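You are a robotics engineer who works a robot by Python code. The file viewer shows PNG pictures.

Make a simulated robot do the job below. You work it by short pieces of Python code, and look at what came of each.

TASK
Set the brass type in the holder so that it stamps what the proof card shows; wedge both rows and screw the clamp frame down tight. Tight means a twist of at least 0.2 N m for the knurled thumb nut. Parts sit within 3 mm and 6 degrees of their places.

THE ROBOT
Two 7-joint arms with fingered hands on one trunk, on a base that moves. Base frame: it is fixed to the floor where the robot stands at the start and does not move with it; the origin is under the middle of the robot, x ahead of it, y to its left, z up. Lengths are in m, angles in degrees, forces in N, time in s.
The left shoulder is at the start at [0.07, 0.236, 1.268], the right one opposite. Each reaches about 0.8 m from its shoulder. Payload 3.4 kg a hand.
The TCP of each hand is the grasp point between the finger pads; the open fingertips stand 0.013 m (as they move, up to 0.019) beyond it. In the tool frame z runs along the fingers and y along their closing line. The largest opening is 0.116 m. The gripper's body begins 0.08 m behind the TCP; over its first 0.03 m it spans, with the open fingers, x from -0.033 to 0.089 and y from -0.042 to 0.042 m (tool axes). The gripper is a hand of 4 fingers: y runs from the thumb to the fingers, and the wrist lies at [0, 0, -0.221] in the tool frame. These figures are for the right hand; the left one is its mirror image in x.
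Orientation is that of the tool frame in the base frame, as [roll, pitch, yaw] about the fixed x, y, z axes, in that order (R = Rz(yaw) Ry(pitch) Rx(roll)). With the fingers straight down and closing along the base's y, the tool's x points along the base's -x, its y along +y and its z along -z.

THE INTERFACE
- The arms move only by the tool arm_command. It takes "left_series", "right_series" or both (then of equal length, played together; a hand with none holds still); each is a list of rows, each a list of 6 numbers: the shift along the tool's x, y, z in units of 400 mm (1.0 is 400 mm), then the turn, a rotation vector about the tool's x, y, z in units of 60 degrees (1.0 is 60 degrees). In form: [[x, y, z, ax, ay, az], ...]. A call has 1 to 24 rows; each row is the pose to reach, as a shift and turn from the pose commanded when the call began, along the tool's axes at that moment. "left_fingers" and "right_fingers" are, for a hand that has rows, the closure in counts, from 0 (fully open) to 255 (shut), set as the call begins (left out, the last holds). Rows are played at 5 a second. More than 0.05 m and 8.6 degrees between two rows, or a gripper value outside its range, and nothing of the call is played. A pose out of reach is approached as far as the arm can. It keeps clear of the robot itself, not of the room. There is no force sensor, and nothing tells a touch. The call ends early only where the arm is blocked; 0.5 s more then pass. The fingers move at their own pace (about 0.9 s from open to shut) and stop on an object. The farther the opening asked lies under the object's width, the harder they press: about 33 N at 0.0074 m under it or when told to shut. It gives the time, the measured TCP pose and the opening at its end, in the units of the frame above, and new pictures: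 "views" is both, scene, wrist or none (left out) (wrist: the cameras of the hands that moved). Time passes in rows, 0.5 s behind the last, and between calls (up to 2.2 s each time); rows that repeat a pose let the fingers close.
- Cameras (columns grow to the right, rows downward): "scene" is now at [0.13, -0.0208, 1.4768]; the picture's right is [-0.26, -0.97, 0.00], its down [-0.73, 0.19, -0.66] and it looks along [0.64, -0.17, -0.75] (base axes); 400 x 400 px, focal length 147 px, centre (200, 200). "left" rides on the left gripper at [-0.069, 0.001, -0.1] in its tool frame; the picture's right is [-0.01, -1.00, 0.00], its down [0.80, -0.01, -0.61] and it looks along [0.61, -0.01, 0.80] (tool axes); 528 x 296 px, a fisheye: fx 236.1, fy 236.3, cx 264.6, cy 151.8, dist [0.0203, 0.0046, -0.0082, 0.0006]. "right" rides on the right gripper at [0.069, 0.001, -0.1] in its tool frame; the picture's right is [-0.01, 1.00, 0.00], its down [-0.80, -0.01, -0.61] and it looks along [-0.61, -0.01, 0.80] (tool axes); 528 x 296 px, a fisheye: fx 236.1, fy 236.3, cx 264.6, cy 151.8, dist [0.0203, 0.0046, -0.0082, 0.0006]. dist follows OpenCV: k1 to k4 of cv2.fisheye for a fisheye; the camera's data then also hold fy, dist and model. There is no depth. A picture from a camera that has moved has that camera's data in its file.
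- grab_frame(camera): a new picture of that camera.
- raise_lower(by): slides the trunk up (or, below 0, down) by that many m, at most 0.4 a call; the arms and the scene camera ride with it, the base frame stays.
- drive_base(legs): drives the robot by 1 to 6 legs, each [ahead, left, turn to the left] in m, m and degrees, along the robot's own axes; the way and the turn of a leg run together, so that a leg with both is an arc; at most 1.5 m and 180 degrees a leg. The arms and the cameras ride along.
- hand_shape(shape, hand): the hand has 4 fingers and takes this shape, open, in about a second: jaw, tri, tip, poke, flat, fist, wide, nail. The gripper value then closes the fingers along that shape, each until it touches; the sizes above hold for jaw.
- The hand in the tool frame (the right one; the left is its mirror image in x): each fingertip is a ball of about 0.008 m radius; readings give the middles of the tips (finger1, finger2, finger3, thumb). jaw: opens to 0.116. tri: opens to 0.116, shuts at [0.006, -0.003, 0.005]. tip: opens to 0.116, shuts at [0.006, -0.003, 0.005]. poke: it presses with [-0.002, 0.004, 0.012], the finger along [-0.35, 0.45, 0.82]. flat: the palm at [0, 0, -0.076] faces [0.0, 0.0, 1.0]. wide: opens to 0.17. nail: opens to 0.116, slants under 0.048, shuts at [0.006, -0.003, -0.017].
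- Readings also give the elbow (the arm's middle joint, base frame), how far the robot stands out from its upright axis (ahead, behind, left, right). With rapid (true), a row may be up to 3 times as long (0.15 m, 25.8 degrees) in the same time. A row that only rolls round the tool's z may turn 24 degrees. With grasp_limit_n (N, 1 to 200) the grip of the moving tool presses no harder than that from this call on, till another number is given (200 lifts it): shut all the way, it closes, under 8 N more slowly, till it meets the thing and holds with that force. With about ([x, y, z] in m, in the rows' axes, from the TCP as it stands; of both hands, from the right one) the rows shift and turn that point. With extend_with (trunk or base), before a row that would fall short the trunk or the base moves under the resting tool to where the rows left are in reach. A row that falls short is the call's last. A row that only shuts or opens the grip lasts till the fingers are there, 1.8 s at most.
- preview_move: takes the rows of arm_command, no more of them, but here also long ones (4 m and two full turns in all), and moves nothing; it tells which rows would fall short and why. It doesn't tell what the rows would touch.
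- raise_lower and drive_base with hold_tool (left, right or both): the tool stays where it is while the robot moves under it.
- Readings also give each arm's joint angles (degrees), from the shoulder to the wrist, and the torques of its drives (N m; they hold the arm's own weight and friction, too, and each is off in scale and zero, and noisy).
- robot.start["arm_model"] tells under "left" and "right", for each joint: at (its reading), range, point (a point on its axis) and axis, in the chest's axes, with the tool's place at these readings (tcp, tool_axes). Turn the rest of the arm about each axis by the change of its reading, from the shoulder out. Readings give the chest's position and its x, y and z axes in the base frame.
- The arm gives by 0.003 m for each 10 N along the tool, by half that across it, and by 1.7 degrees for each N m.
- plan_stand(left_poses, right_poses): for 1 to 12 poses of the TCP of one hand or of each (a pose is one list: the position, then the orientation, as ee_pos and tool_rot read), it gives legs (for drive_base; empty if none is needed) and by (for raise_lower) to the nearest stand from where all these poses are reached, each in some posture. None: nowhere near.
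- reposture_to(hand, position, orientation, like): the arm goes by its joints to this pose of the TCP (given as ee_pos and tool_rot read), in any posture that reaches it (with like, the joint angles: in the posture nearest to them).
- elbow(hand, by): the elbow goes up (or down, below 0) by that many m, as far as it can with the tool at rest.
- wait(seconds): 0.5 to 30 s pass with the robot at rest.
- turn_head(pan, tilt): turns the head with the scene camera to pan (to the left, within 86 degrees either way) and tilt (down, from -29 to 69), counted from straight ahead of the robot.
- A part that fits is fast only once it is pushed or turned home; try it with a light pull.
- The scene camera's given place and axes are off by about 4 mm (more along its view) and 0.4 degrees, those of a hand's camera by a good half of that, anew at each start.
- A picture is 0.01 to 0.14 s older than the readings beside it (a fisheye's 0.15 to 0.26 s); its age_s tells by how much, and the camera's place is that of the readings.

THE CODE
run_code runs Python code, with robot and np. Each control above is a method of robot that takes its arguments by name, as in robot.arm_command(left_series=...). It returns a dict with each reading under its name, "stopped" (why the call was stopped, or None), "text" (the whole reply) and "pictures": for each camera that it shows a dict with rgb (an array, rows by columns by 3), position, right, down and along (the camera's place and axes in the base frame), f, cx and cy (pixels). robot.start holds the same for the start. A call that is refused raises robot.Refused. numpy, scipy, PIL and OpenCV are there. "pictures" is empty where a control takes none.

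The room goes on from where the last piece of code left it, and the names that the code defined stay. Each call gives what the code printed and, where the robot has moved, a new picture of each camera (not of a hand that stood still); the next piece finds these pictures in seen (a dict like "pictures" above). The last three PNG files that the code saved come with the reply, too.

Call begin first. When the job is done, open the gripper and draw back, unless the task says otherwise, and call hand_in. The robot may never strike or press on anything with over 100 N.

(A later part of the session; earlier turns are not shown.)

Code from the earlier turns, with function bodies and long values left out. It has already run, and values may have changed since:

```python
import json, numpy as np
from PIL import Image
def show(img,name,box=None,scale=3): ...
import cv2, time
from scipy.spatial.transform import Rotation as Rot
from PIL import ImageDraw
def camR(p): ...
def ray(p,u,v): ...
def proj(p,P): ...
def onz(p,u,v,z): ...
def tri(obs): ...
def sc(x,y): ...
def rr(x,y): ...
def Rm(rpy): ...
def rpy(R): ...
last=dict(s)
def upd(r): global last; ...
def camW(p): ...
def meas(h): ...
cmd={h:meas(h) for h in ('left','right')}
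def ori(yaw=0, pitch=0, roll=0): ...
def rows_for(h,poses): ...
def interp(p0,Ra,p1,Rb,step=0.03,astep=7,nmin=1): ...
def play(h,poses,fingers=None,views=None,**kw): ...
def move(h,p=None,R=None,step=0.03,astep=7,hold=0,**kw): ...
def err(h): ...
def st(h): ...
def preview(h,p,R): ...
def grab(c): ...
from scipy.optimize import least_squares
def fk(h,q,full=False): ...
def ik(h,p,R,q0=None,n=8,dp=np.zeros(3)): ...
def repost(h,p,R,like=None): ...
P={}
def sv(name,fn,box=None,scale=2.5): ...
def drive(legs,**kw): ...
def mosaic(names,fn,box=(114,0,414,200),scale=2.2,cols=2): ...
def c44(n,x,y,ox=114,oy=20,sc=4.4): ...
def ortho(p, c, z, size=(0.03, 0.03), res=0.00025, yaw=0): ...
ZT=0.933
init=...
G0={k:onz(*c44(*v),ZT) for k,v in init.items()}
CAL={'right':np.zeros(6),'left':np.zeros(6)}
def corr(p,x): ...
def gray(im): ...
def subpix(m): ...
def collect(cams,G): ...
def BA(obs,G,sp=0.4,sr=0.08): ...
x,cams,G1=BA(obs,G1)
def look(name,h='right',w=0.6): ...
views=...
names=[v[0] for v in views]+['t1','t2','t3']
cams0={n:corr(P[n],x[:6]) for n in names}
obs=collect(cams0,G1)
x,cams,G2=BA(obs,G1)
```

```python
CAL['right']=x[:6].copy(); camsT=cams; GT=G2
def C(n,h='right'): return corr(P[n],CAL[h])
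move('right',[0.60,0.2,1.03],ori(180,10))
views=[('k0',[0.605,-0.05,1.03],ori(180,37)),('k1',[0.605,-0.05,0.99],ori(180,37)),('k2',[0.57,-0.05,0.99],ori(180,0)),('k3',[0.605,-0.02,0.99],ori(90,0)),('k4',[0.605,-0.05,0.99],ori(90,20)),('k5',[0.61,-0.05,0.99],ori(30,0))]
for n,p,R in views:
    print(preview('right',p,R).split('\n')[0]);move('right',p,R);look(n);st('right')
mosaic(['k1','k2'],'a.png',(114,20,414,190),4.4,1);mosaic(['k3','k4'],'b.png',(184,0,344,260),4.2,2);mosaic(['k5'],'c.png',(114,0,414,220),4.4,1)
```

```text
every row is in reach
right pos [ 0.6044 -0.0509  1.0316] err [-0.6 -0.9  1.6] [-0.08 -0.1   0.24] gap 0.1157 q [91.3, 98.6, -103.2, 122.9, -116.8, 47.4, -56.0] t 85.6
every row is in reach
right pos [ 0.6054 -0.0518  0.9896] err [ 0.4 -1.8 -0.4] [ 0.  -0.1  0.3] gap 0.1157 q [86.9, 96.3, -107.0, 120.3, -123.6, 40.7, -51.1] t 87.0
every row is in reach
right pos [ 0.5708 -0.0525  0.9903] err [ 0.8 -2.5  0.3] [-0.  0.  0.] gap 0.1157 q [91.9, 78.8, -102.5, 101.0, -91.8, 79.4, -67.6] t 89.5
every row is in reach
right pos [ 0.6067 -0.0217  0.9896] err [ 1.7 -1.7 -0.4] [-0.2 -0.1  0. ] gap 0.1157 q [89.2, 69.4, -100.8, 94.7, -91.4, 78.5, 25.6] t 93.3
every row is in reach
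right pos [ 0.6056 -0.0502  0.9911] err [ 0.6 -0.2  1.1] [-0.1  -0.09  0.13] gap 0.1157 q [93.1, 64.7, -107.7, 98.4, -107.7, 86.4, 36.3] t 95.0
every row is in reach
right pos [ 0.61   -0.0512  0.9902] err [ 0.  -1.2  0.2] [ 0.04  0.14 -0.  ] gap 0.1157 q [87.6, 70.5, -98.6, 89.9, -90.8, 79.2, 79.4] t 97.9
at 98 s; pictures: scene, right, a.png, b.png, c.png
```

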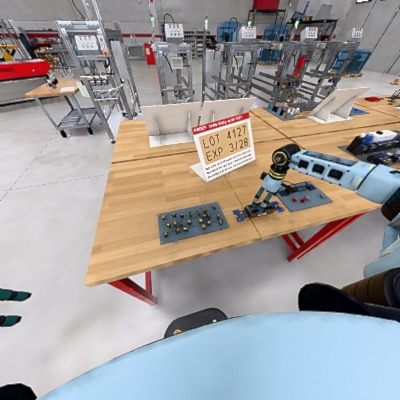

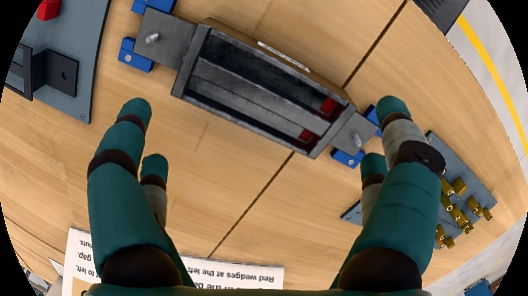

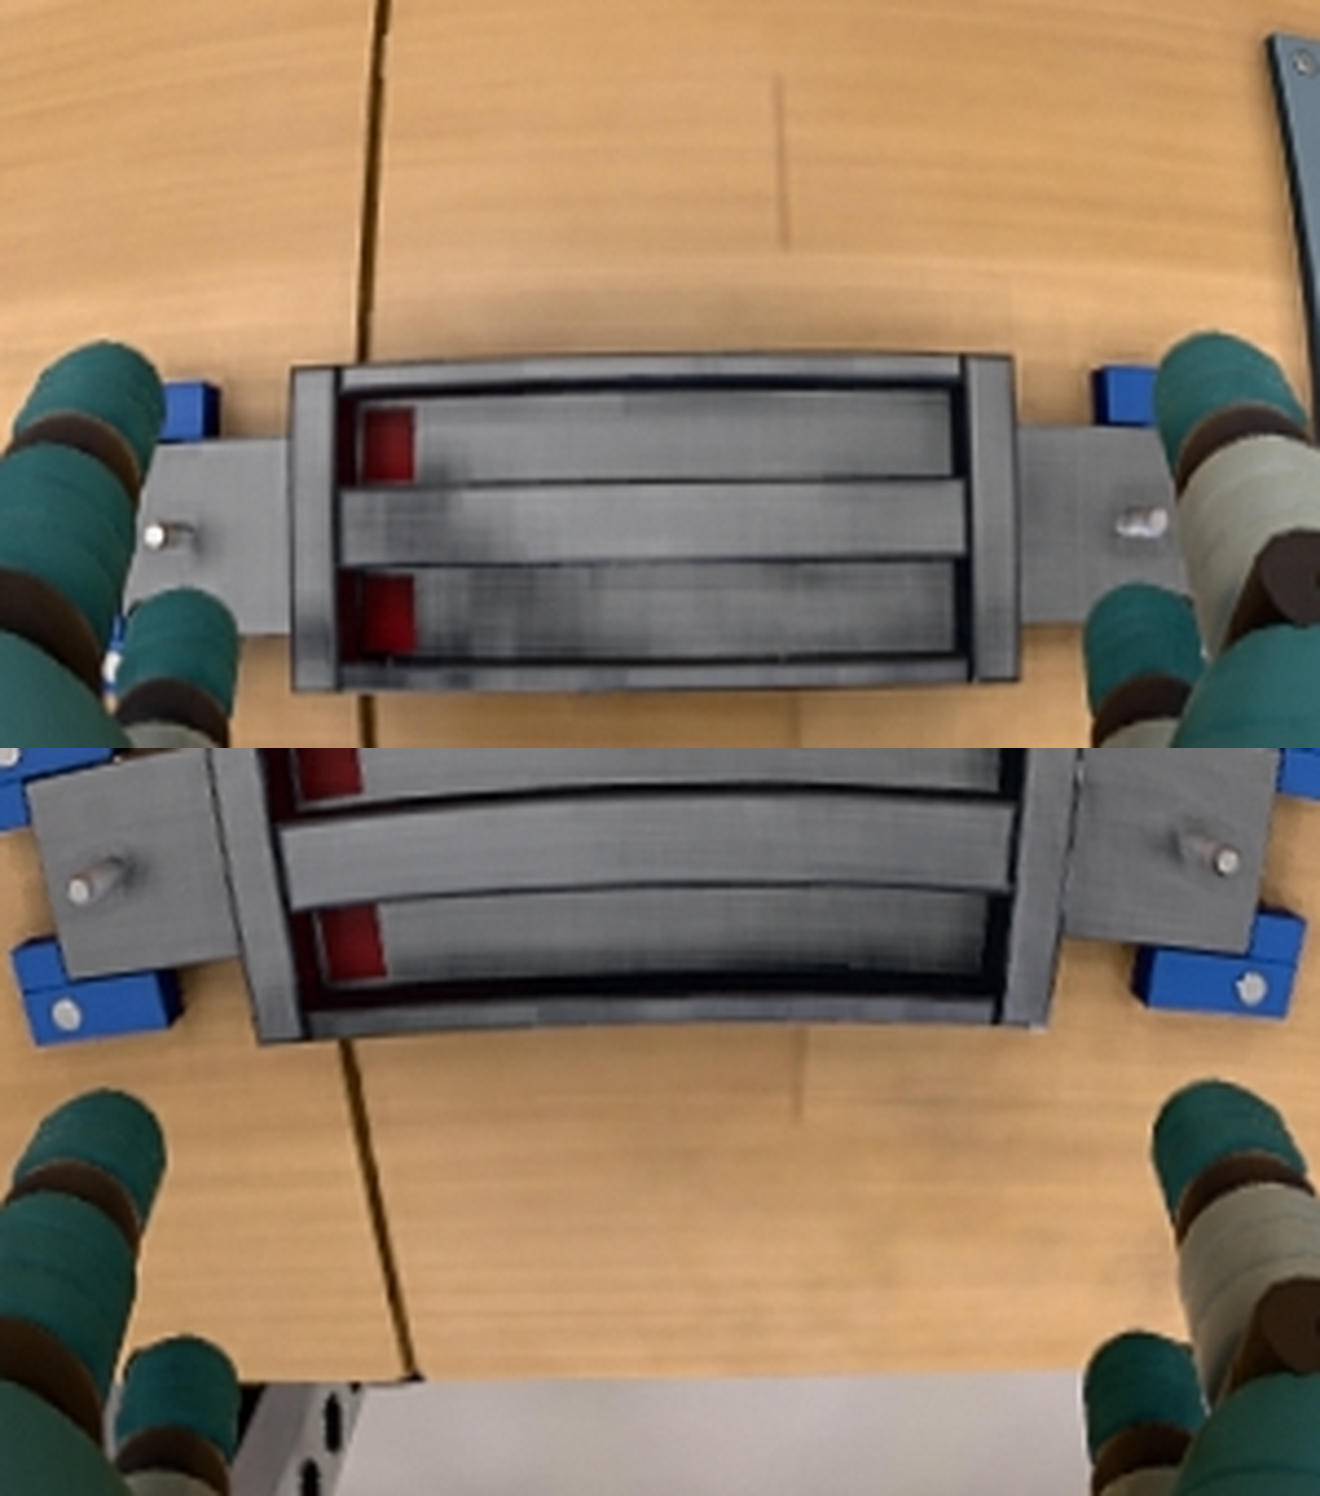

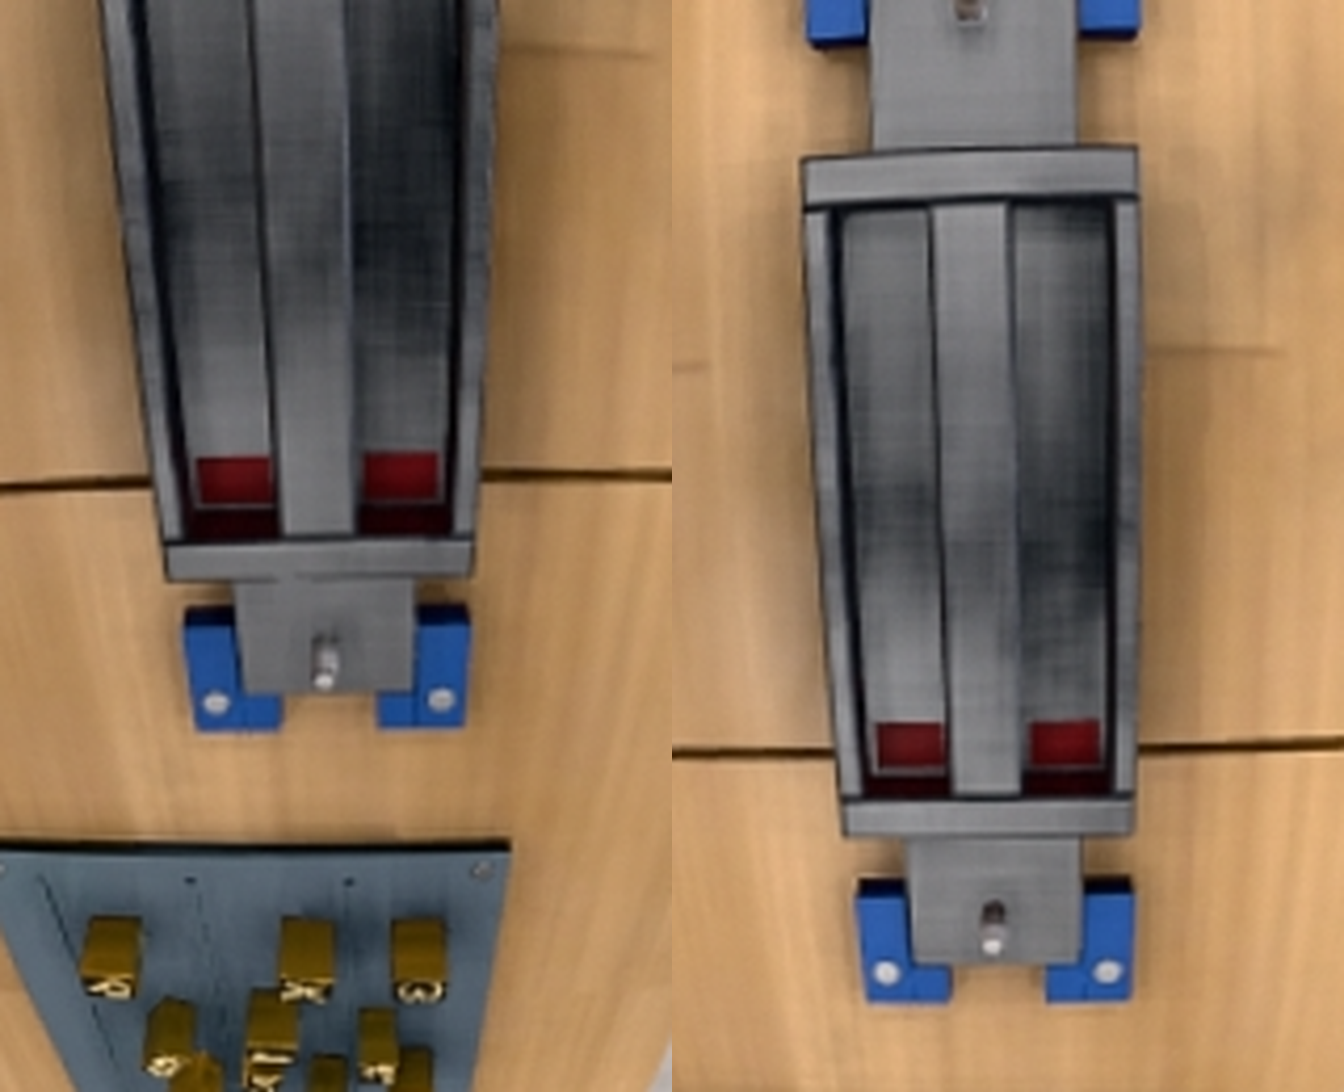

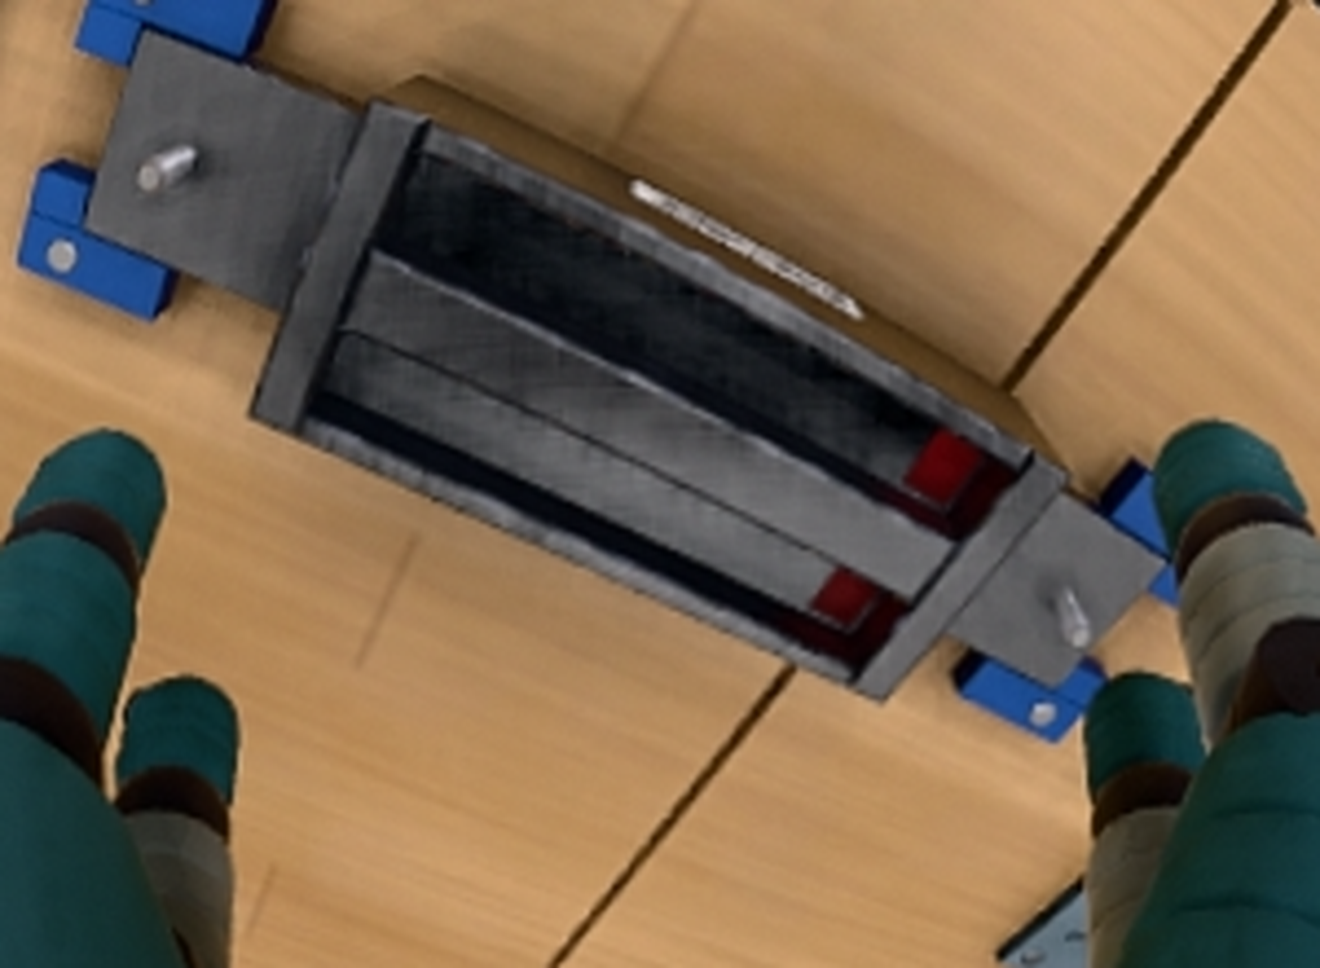

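```python
def cc(n,x,y,ox=114,oy=20,sc=4.4): return (n,ox+x/sc-.5,oy+y/sc-.5)
k1=lambda x,y:cc('k1',x,y);k2=lambda x,y:cc('k2',x,y-748);k3=lambda x,y:cc('k3',x,y,184,0,4.2);k4=lambda x,y:cc('k4',x-672,y,184,0,4.2);k5=lambda x,y:cc('k5',x,y,114,0)
pts={'BL':[k1(292,368),k3(166,581),k4(843,836),k5(882,702)],'BR':[k1(1014,354),k4(802,158),k5(248,414)],'FL':[k1(292,690),k2(259,1046),k3(474,577),k4(1134,835),k5(1067,477)],'FR':[k1(1020,682),k2(1048,1028),k4(1138,146),k5(372,99)],
'studL':[k1(155,535),k2(78,888),k3(323,680),k4(992,944),k5(1079,636)],'studR':[k1(1157,520),k2(1225,860),k5(150,177)],
'sFL':[k2(66,1014),k3(441,699),k4(1108,970)],'sBL':[k3(216,703),k4(886,972),k5(1043,713)],
'redB_br':[k1(413,408),k3(197,459),k4(877,724),k5(812,602)],'redB_bl':[k1(365,409),k3(198,502),k4(879,766),k5(846,626)],'redF_fr':[k1(415,651),k2(385,976),k3(437,452),k4(1098,721),k5(941,431)],'redF_fl':[k1(365,652),k2(331,981),k3(437,498),k4(1099,764),k5(982,458)],
'earFL':[k2(70,978),k3(412,692),k4(1080,962),k5(1165,562)],'earBL':[k3(247,694),k4(916,964),k5(1055,686)]}
def miniBA(pts,sp=0.5,sr=0.07,h='right',sig=0.5):
    ns=sorted({o[0] for v in pts.values() for o in v});ks=list(pts)
    X0=np.array([tri([(C(n,h),u,v) for n,u,v in pts[k]])[0] for k in ks])
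    def un(x): return {n:corr(P[n],CAL[h]+x[6*i:6*i+6]) for i,n in enumerate(ns)},X0+x[6*len(ns):].reshape(-1,3)/1000
    def f(x):
        cs,X=un(x)
        return np.r_[np.concatenate([(proj(cs[n],X[i])-[u,v])/sig for i,k in enumerate(ks) for n,u,v in pts[k]]),(x[:6*len(ns)].reshape(-1,6)/([sp]*3+[sr]*3)).ravel()]
    o=least_squares(f,np.zeros(6*len(ns)+3*len(ks)),loss='soft_l1');cs,X=un(o.x)
    for i,k in enumerate(ks): print(k,X[i],'res',max(np.abs(proj(cs[n],X[i])-[u,v]).max() for n,u,v in pts[k]).round(2))
    print(np.round(o.x[:6*len(ns)].reshape(-1,6),2))
    return cs,dict(zip(ks,X))
camsK,HP=miniBA(pts)
zt=np.mean([HP[k][2] for k in ('BL','BR','FL','FR')]);hc=np.mean([HP[k] for k in ('BL','BR','FL','FR')],0)
d=(HP['BL']+HP['FL']-HP['BR']-HP['FR'])/2;hy=np.degrees(np.arctan2(-d[0],d[1]));print(hc,hy,np.linalg.norm(d))
Image.fromarray(np.vstack([ortho(camsK[n],hc,zt,(0.07,0.16),0.000125,hy) for n in ('k1','k4')])).save('a.png')
```

```text
BL [0.6386 0.0134 0.9324] res 0.3
BR [ 0.6401 -0.1139  0.9331] res 0.4
FL [0.5815 0.012  0.934 ] res 0.5
FR [ 0.5832 -0.1142  0.9344] res 0.22
studL [0.6097 0.0453 0.9232] res 0.28
studR [ 0.612  -0.1462  0.9238] res 0.3
sFL [0.5829 0.0624 0.9102] res 0.13
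sBL [0.6364 0.0657 0.9073] res 0.27
redB_br [ 0.6324 -0.0059  0.9204] res 0.51
redB_bl [0.6324 0.0023 0.9224] res 0.35
redF_fr [ 0.5885 -0.0084  0.9249] res 0.61
redF_fl [0.5883 0.0009 0.9252] res 0.88
earFL [0.5897 0.0604 0.9094] res 0.3
earBL [0.6288 0.0627 0.9074] res 0.26
[[ 1.12  0.5   0.24 -0.02  0.03 -0.02]
 [ 0.04 -0.1   0.08  0.   -0.    0.01]
 [-0.46 -0.77  0.15  0.04 -0.02  0.01]
 [-0.11  1.09 -0.67 -0.04 -0.01 -0.01]
 [ 0.82  0.22 -0.09 -0.01  0.02  0.02]]
[ 0.6109 -0.0507  0.9335] 0.7226908877177818 0.1267651996219924
at 98 s; pictures: a.png
```

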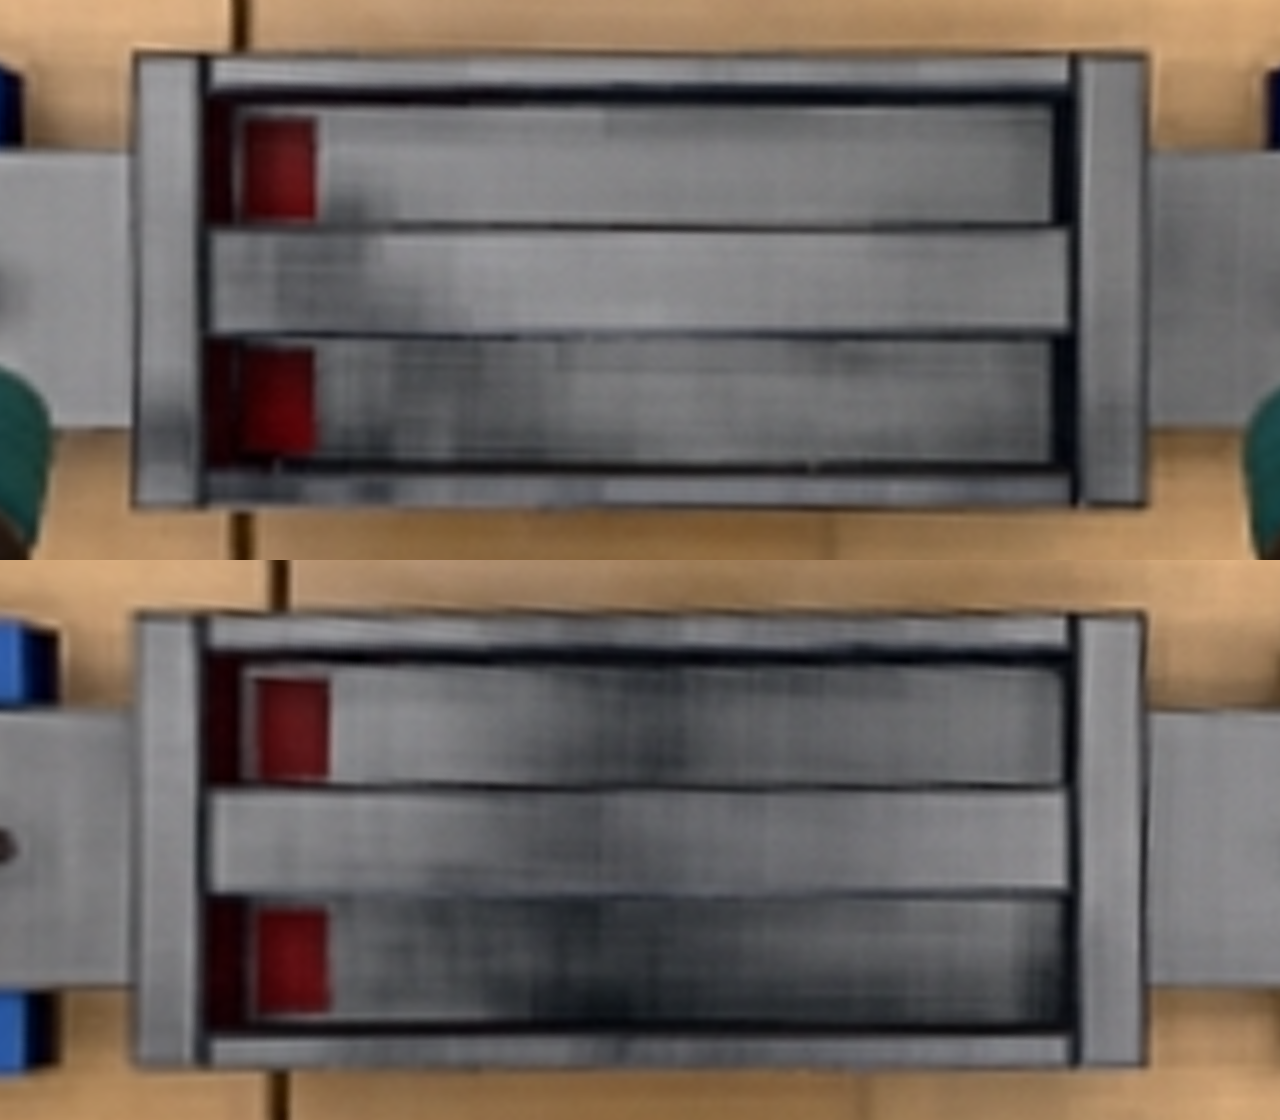

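```python
ZT=GT['X'][2];print(ZT)
GT['b1']=onz(camsT['t1'],*c44('t1',338,795)[1:],ZT);GT['b2']=onz(camsT['t3'],*c44('t3',405,283)[1:],ZT)
# heading: direction of the letter's top, degrees from +X toward +Y
HD={'6':0,'8':55,'J':35,'2b':82,'1':0,'X':-5,'O':80,'P':-90,'3':0,'L':-5,'E':55,'F':40,'R':55,'T':195,'2a':180,'4':-140,'/':-85,'5':-80,'7':75,'b1':0,'b2':-10}
def visible(cam,g):
    uv=proj(cam,g)
    if not(60<uv[0]<470 and 12<uv[1]<280): return False
    pa=ortho(cam,g,g[2],(0.024,0.024),0.001).astype(int)
    teal=(pa[...,1]>pa[...,0]+25)&(pa[...,1]>pa[...,2]-8)
    return teal.mean()<0.02
def med(k,g,yaw,size=(0.026,0.022),res=0.0001):
    ims=[ortho(c,g,g[2],size,res,yaw) for n,c in camsT.items() if visible(c,g) and np.linalg.norm(c['position']-g)<0.21]
    return np.mean(ims,0).astype(np.uint8)
def sheet(items,fn,cols=6):
    hh,w=items[0][1].shape[:2];rws=(len(items)+cols-1)//cols
    M=Image.new('RGB',(w*cols,hh*rws));D=ImageDraw.Draw(M)
    for i,(k,im) in enumerate(items):
        M.paste(Image.fromarray(im),((i%cols)*w,(i//cols)*hh));D.text(((i%cols)*w+3,(i//cols)*hh+3),k,fill=(255,255,255))
    M.save(fn)
sheet([(k,med(k,GT[k],HD[k])) for k in HD],'a.png')
```

```text
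0.9293304936437355
at 98 s; pictures: a.png
```

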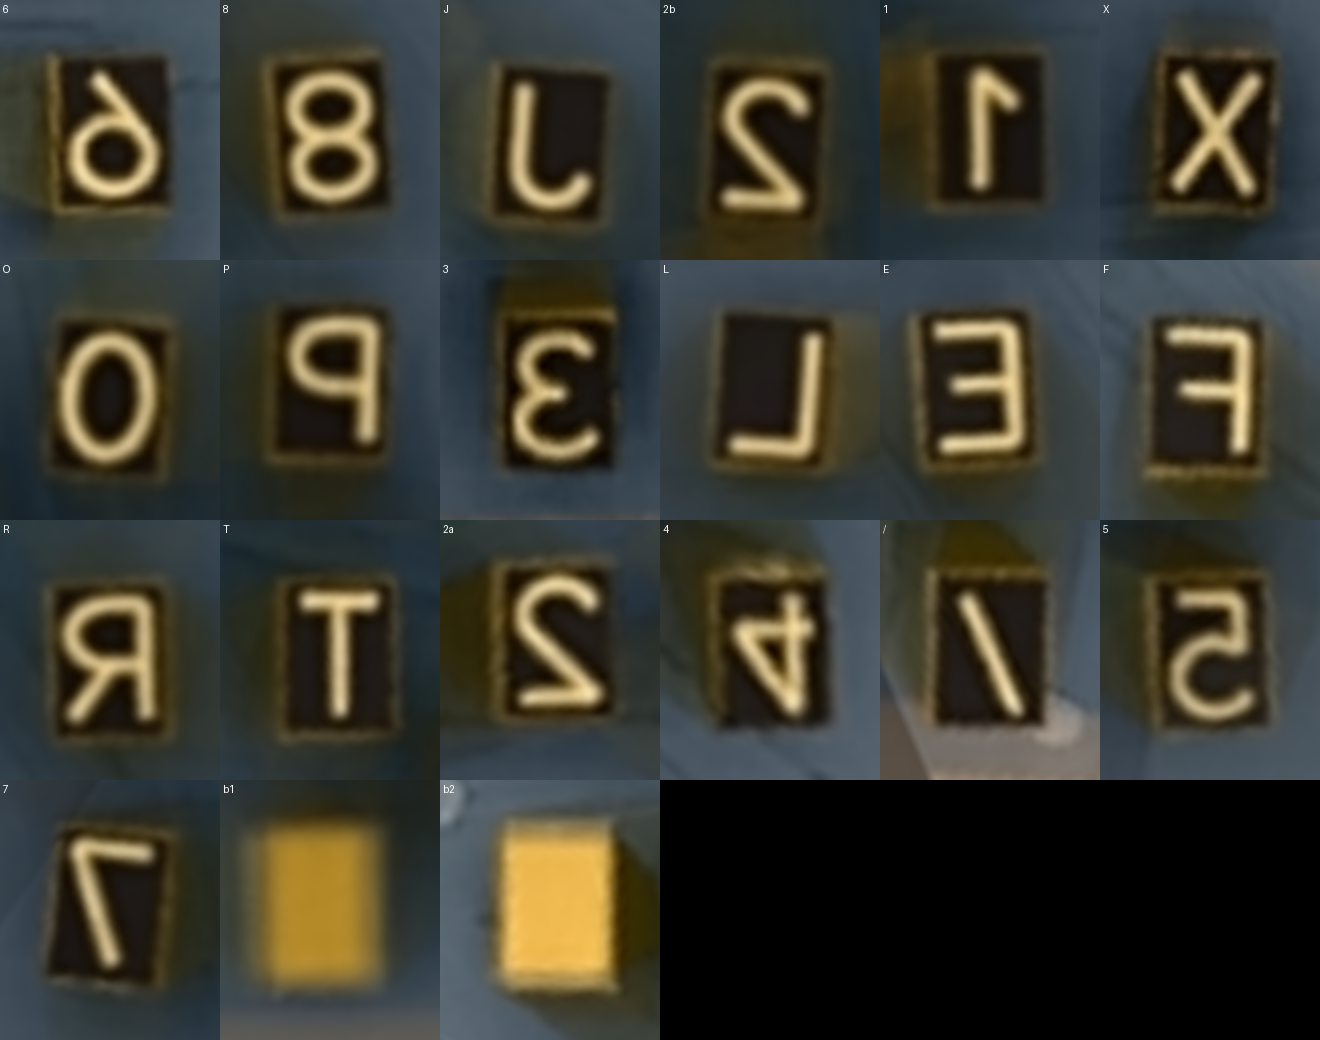

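```python
HD['4']=40
move('right',[0.58,0.05,1.10],ori(90,0));st('right')
cmd['left']=meas('left')
tg=np.array([0.58,0.24,1.12]);R=ori(90,45)
for x_ in ik('left',tg,R,n=5): print(x_)
print(preview('left',tg,R))
r=upd(robot.hand_shape(shape='tip',hand='right'));print(r['right_fingertips'],r['right_finger_gap'])
```

```text
right pos [0.5809 0.048  1.1016] err [ 0.9 -2.   1.6] [-0.1 -0.   0.1] gap 0.1157 q [98.9, 68.5, -92.7, 107.5, -85.3, 94.3, 38.9] t 100.4
(0.0, 45.6, array([ 81.,  23., -81.,  96., -82.,  54.,  68.]))
(0.01, 43.9, array([ 101.,   22., -103.,   96.,  -60.,   39.,   60.]))
(96.0, 0.0, array([ 89., -23., 147.,   2.,  81.,  97.,  14.]))
(127.29, 0.0, array([  29.,  -23.,   -3.,   86.,   43., -103.,  172.]))
(56.44, 0.0, array([-66., 147.,  63., 113., -54.,  21.,  58.]))
every row is in reach
left fingertips at the last pose, as now bent (base frame): [[0.558, 0.129, 1.103], [0.552, 0.103, 1.13], [0.681, 0.074, 1.13], [0.687, 0.1, 1.103]]
[[0.019, 0.0662, 0.0052], [-0.019, 0.066, 0.0045], [-0.0188, -0.0656, 0.005], [0.019, -0.0665, 0.0043]] 0.1157
at 101 s; pictures: scene, right
```

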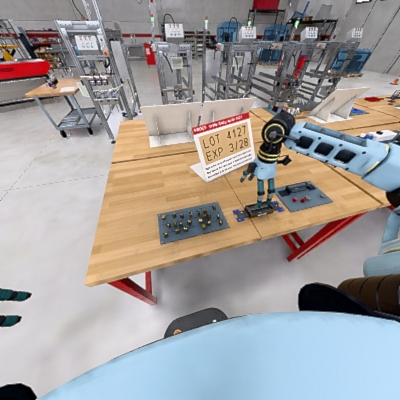

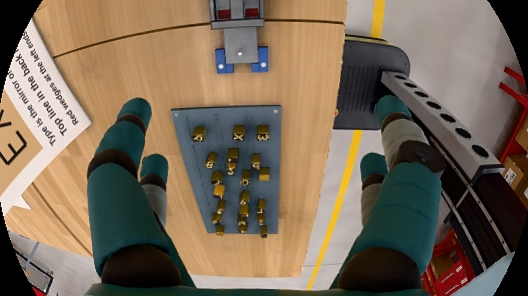

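```python
move('left',[0.58,0.36,1.15],ori(90,30));move('left',[0.58,0.16,1.10],ori(90,45));st('left')
def grip(h,c,n=2,**kw):
    return play(h,[cmd[h]]*n,fingers=c,**kw)
ims=[]
for shp in ('tip','nail'):
    upd(robot.hand_shape(shape=shp,hand='right'))
    for c in (150,190,215,255):
        r=grip('right',c);print(shp,c,r['right_finger_gap'],r['right_fingertips'])
        if c in(190,215):
            look(shp+str(c)+'L','left');look(shp+str(c),w=0)
mosaic(['tip190L','tip215L','nail190L','nail215L'],'a.png',(134,0,394,200),2.5);mosaic(['tip190','tip215','nail190','nail215'],'b.png',(64,60,464,296),1.65)
```

```text
left pos [0.5823 0.16   1.1008] err [ 2.3 -0.   0.8] [ 0.1   0.42 -0.12] gap 0.1161 q [83.4, 7.5, -83.1, 83.3, -83.8, 52.1, 71.2] t 107.4
tip 150 0.047 [[0.0193, 0.0321, 0.0043], [-0.0192, 0.0314, 0.0058], [-0.0188, -0.0317, 0.0049], [0.0194, -0.0316, 0.005]]
tip 190 0.0295 [[0.0188, 0.0221, 0.0058], [-0.0193, 0.0218, 0.0048], [-0.0195, -0.0219, 0.0029], [0.0186, -0.0234, 0.0042]]
tip 215 0.0183 [[0.0188, 0.0164, 0.0049], [-0.0193, 0.0169, 0.0032], [-0.0188, -0.0164, 0.0038], [0.0195, -0.0175, 0.005]]
tip 255 0.0 [[0.0188, 0.0042, 0.005], [-0.0199, 0.005, 0.0052], [-0.0189, -0.0052, 0.003], [0.0189, -0.0039, 0.0033]]
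nail 150 0.0481 [[0.0194, 0.0275, -0.0136], [-0.0189, 0.0276, -0.0133], [-0.0191, -0.0276, -0.0127], [0.0193, -0.0298, -0.0133]]
nail 190 0.029 [[0.0189, 0.0236, -0.0167], [-0.0195, 0.0231, -0.0173], [-0.019, -0.0217, -0.0175], [0.0186, -0.0225, -0.0171]]
nail 215 0.018 [[0.0191, 0.017, -0.0175], [-0.0193, 0.0178, -0.018], [-0.0184, -0.0165, -0.0186], [0.0187, -0.0168, -0.0175]]
nail 255 0.0001 [[0.0189, 0.0045, -0.0191], [-0.019, 0.0053, -0.0177], [-0.0192, -0.0039, -0.018], [0.0194, -0.0042, -0.0186]]
at 124 s; pictures: scene, right, left, a.png, b.png
```

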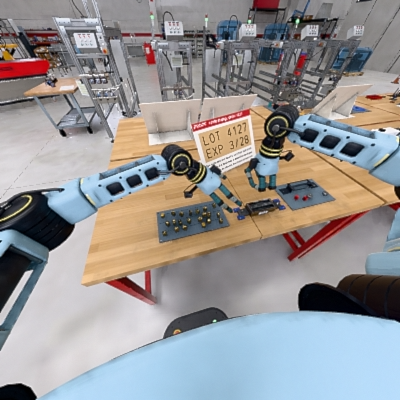

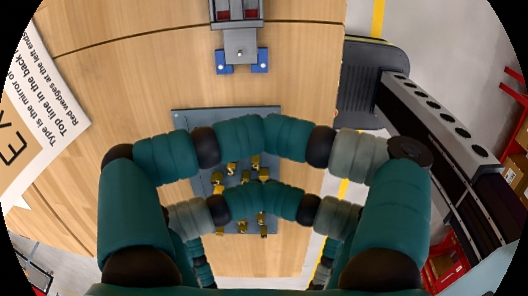

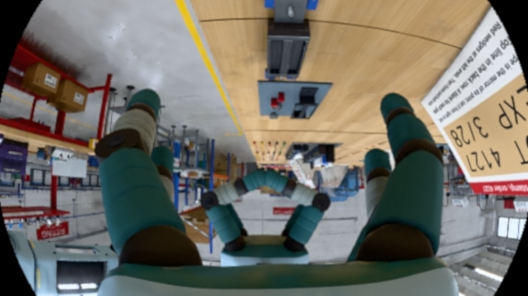

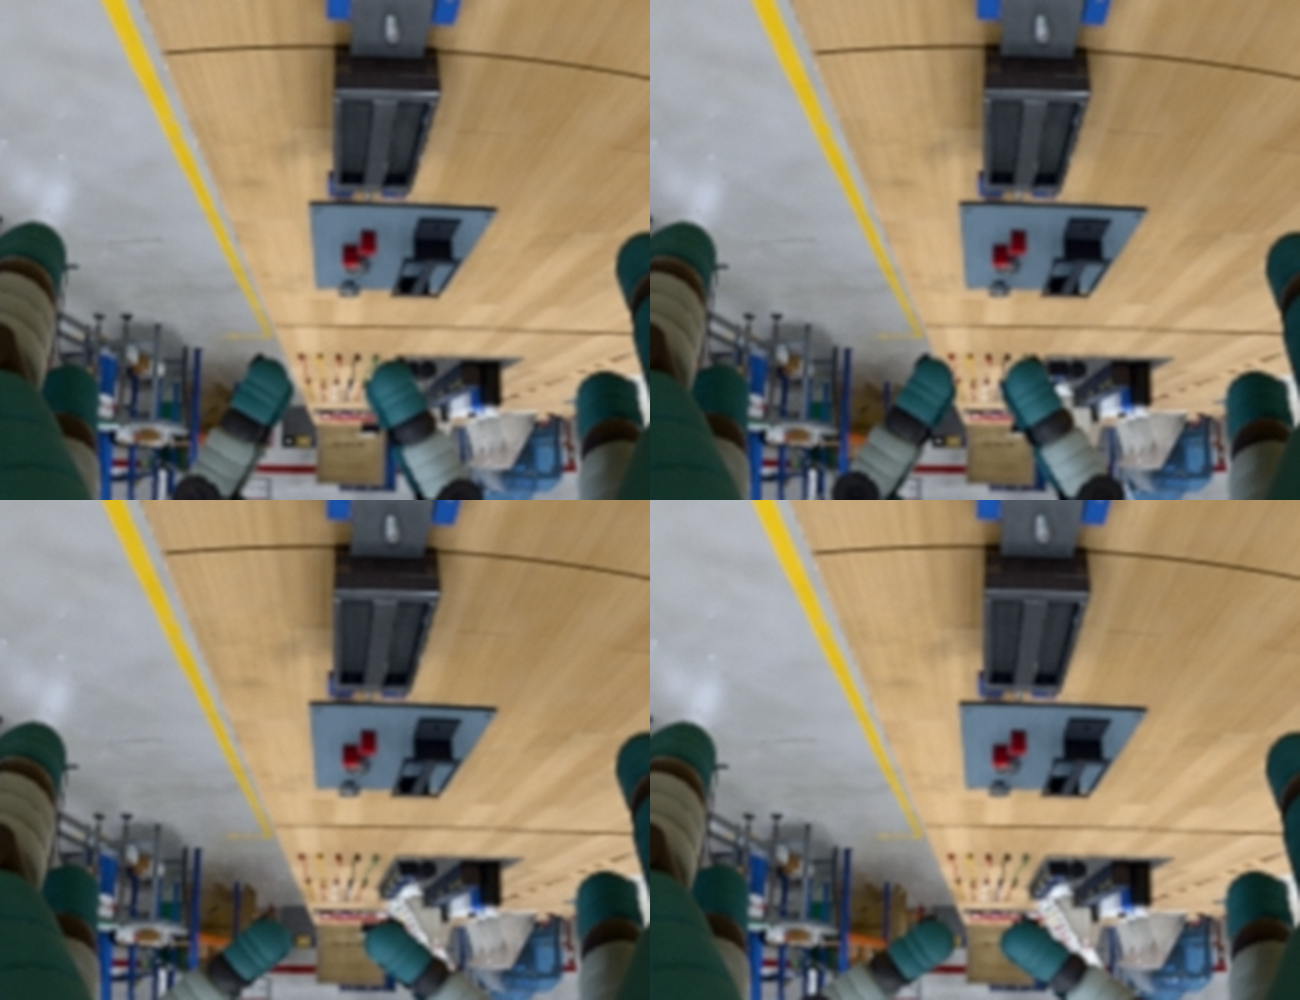

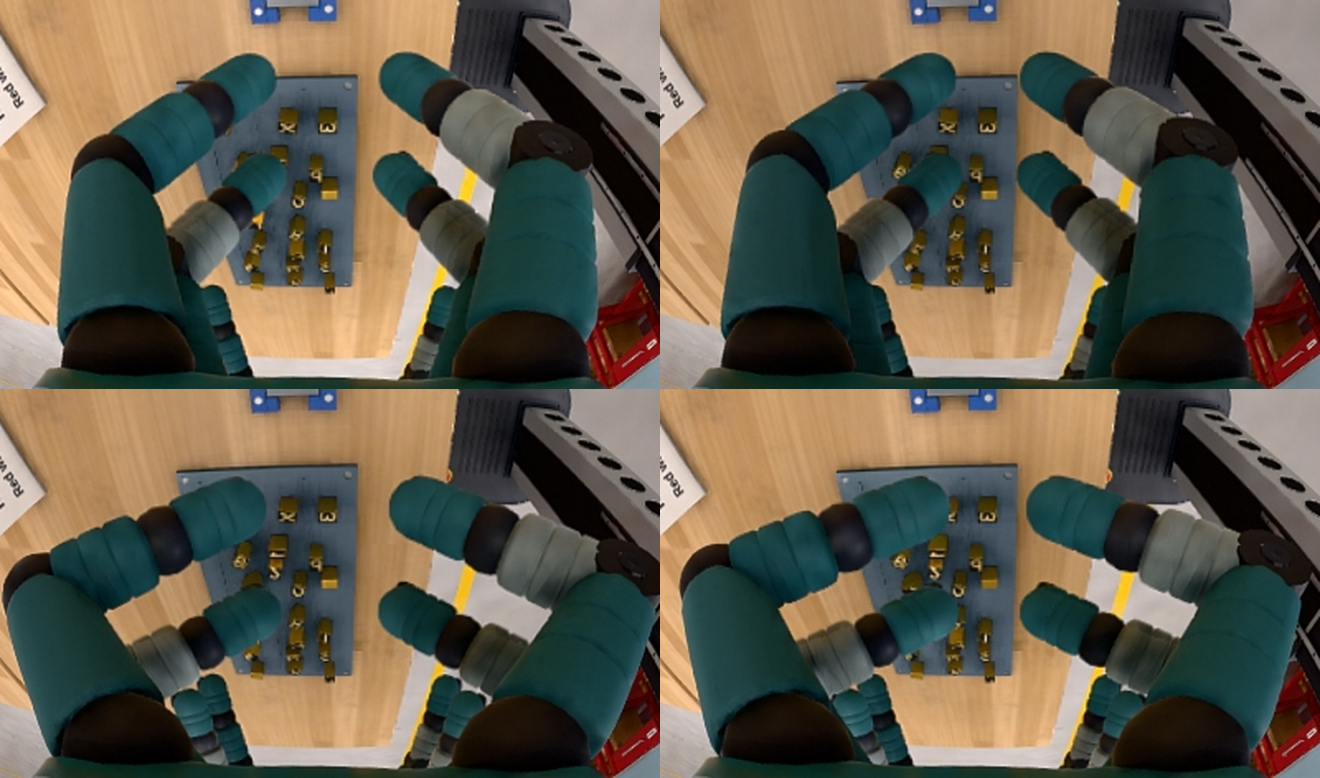

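```python
upd(robot.hand_shape(shape='tip',hand='right'))
from scipy.optimize import minimize
from scipy.ndimage import map_coordinates
def rz(a): return Rot.from_euler('z',a,degrees=True).as_matrix()
def rectpts(a,b,n=14):
    t=np.linspace(-.85,.85,n)
    return np.concatenate([np.c_[t*a,np.full(n,b)],np.c_[t*a,np.full(n,-b)],np.c_[np.full(n,a),t*b],np.c_[np.full(n,-a),t*b]])
def samp(img,cam,Pts,order=1):
    uv=proj(cam,Pts);return map_coordinates(img,[uv[...,1],uv[...,0]],order=order,mode='nearest')
def fitrim(k):
    g=GT[k];cs=[c for c in camsT.values() if visible(c,g) and np.linalg.norm(c['position']-g)<0.21]
    ims=[c['rgb'][...,0].astype(float) for c in cs]
    def sc(x):
        R=rz(HD[k]+x[2]);c0=g+np.array([x[0],x[1],x[3]])/1000;s_=0
        for c,im in zip(cs,ims):
            f=lambda a,b: samp(im,c,c0+np.c_[rectpts(a/1000,b/1000),np.zeros(56)]@R.T,1)
            s_+=np.mean(np.clip(f(7.75,5.75)-f(7.1,5.1),-25,25))+0.5*np.mean(np.clip(f(7.75,5.75)-f(8.6,6.6),-25,25))
        return -s_/len(cs)
    best=None
    for x0 in [(a,b,c,-0.5) for a in(-.7,0,.7) for b in (-.7,0,.7) for c in (-4,0,4)]:
        v=sc(x0)
        if best is None or v<best[0]: best=(v,x0)
    o=minimize(sc,best[1],method='Nelder-Mead',options=dict(xatol=.01,fatol=.01,initial_simplex=np.array(best[1])+np.vstack([np.zeros(4),np.diag([.3,.3,2,.5])])))
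    return o.x,o.fun,len(cs)
TY={}
for k in HD:
    if k[0]=='b': continue
    xx,f,n=fitrim(k);print(k,xx.round(2),round(f,1),n)
    TY[k]=dict(c=GT[k]+np.array([xx[0],xx[1],0])/1000,yaw=HD[k]+xx[2],dz=xx[3])
sheet([(k,med(k,TY[k]['c'],TY[k]['yaw'])) for k in TY],'a.png')
```

```text
6 [-0.29 -0.48  0.37 -0.1 ] -15.4 4
8 [-0.22 -0.63  4.34 -0.02] -14.4 12
J [-1.2  -0.87 -3.69 -0.08] -15.6 13
2b [-0.14  1.07 -1.7  -0.17] -9.8 13
1 [ 0.12 -0.04  0.85 -0.07] -15.6 11
X [-0.14 -0.65 -2.81 -0.16] -21.3 3
O [-0.17 -0.71 -4.2  -0.23] -6.0 12
P [-0.27 -0.97  0.07  0.09] -6.0 11
3 [ 0.1  -0.82  0.37  1.43] -15.6 2
L [-0.17 -0.53 -3.52 -0.  ] -8.7 13
E [-0.73  0.98  3.2   0.16] -10.2 9
F [-0.34  0.04 -0.7   0.16] -13.9 5
R [-0.53 -0.83  1.8   0.01] -9.5 13
T [0.4  0.98 0.11 0.04] -12.7 8
2a [-0.88  0.84  3.27 -0.18] -11.6 4
4 [-0.04  0.78  3.31 -0.32] -17.6 3
/ [-0.05  0.23 -1.23 -0.14] -20.8 3
5 [-0.33  0.43  2.49 -0.03] -15.0 6
7 [-0.03  0.42 -5.61  0.08] -14.7 8
at 125 s; pictures: scene, right, a.png
```

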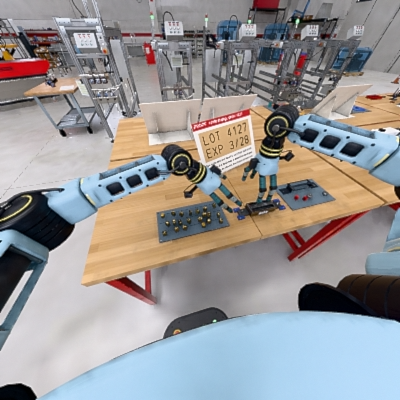

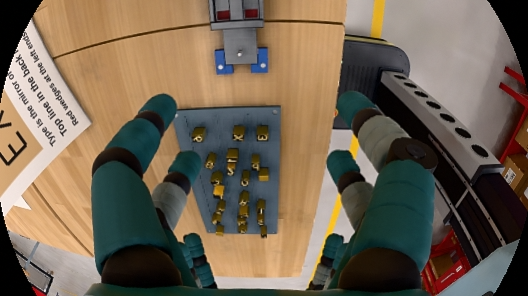

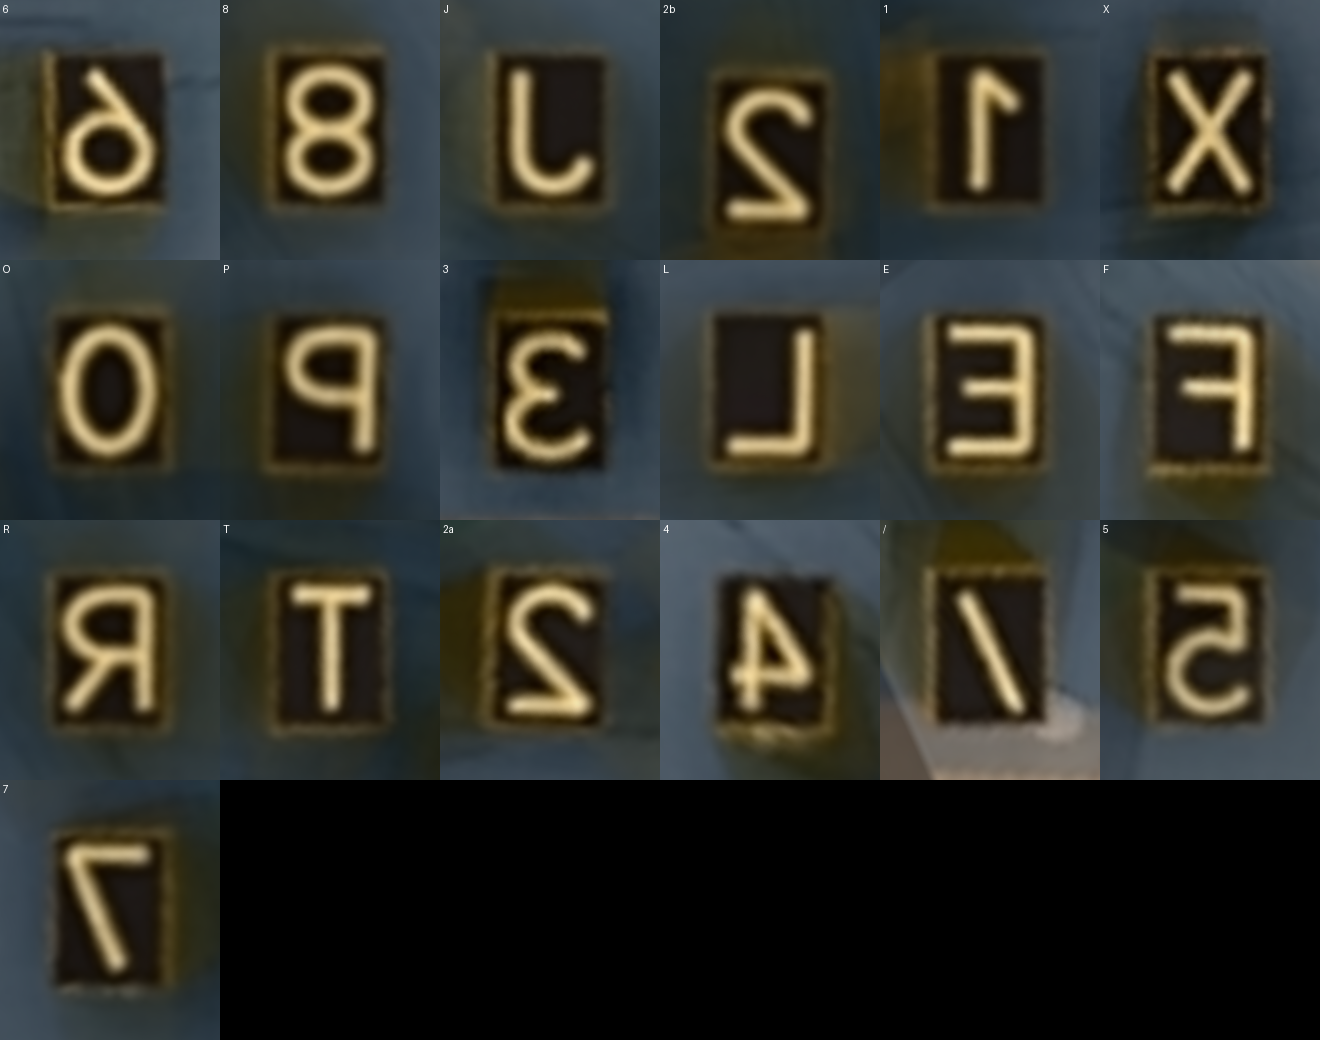

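```python
GT['2b']=TY['2b']['c']+rz(TY['2b']['yaw'])@np.array([-0.0021,0,0]);HD['2b']=TY['2b']['yaw']
xx,f,n=fitrim('2b');print(xx,f);TY['2b']=dict(c=GT['2b']+np.array([xx[0],xx[1],0])/1000,yaw=HD['2b']+xx[2],dz=0)
def boxlines(c,yaw,a=0.008,b=0.006,H=0.025,R=None):
    R=rz(yaw) if R is None else R
    V=np.array([[sx*a,sy*b,z] for z in (0,-H) for sx,sy in((1,1),(1,-1),(-1,-1),(-1,1))])@R.T+c
    return [(V[i],V[j]) for i,j in [(0,1),(1,2),(2,3),(3,0),(4,5),(5,6),(6,7),(7,4),(0,4),(1,5),(2,6),(3,7)]]
def overlay(cam,lines,box,scale=6,col=(255,0,255),dots=()):
    im=Image.fromarray(cam['rgb']).crop(box);im=im.resize((int(im.width*scale),int(im.height*scale)),Image.BICUBIC);D=ImageDraw.Draw(im)
    for a,b in lines:
        uv=(proj(cam,np.linspace(a,b,12))+.5-np.array(box[:2]))*scale-.5
        D.line([tuple(p) for p in uv],fill=col,width=1)
    for d in dots:
        u,v=(proj(cam,d)+.5-np.array(box[:2]))*scale-.5;D.ellipse([u-2,v-2,u+2,v+2],fill=(0,255,0))
    return im
L=sum([boxlines(t['c'],t['yaw']) for t in TY.values()],[])
overlay(camsT['v12'],L,(170,20,390,180)).save('a.png')
show(P['v12']['rgb'],'b.png',(170,20,390,180),6)
mosaic(['t1','v0','v4','v3'],'c.png',(160,0,380,220),3)
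```

```text
[-0.0858 -0.3504 -1.1819 -0.3468] -8.353794969893729
at 125 s; pictures: a.png, b.png, c.png
```

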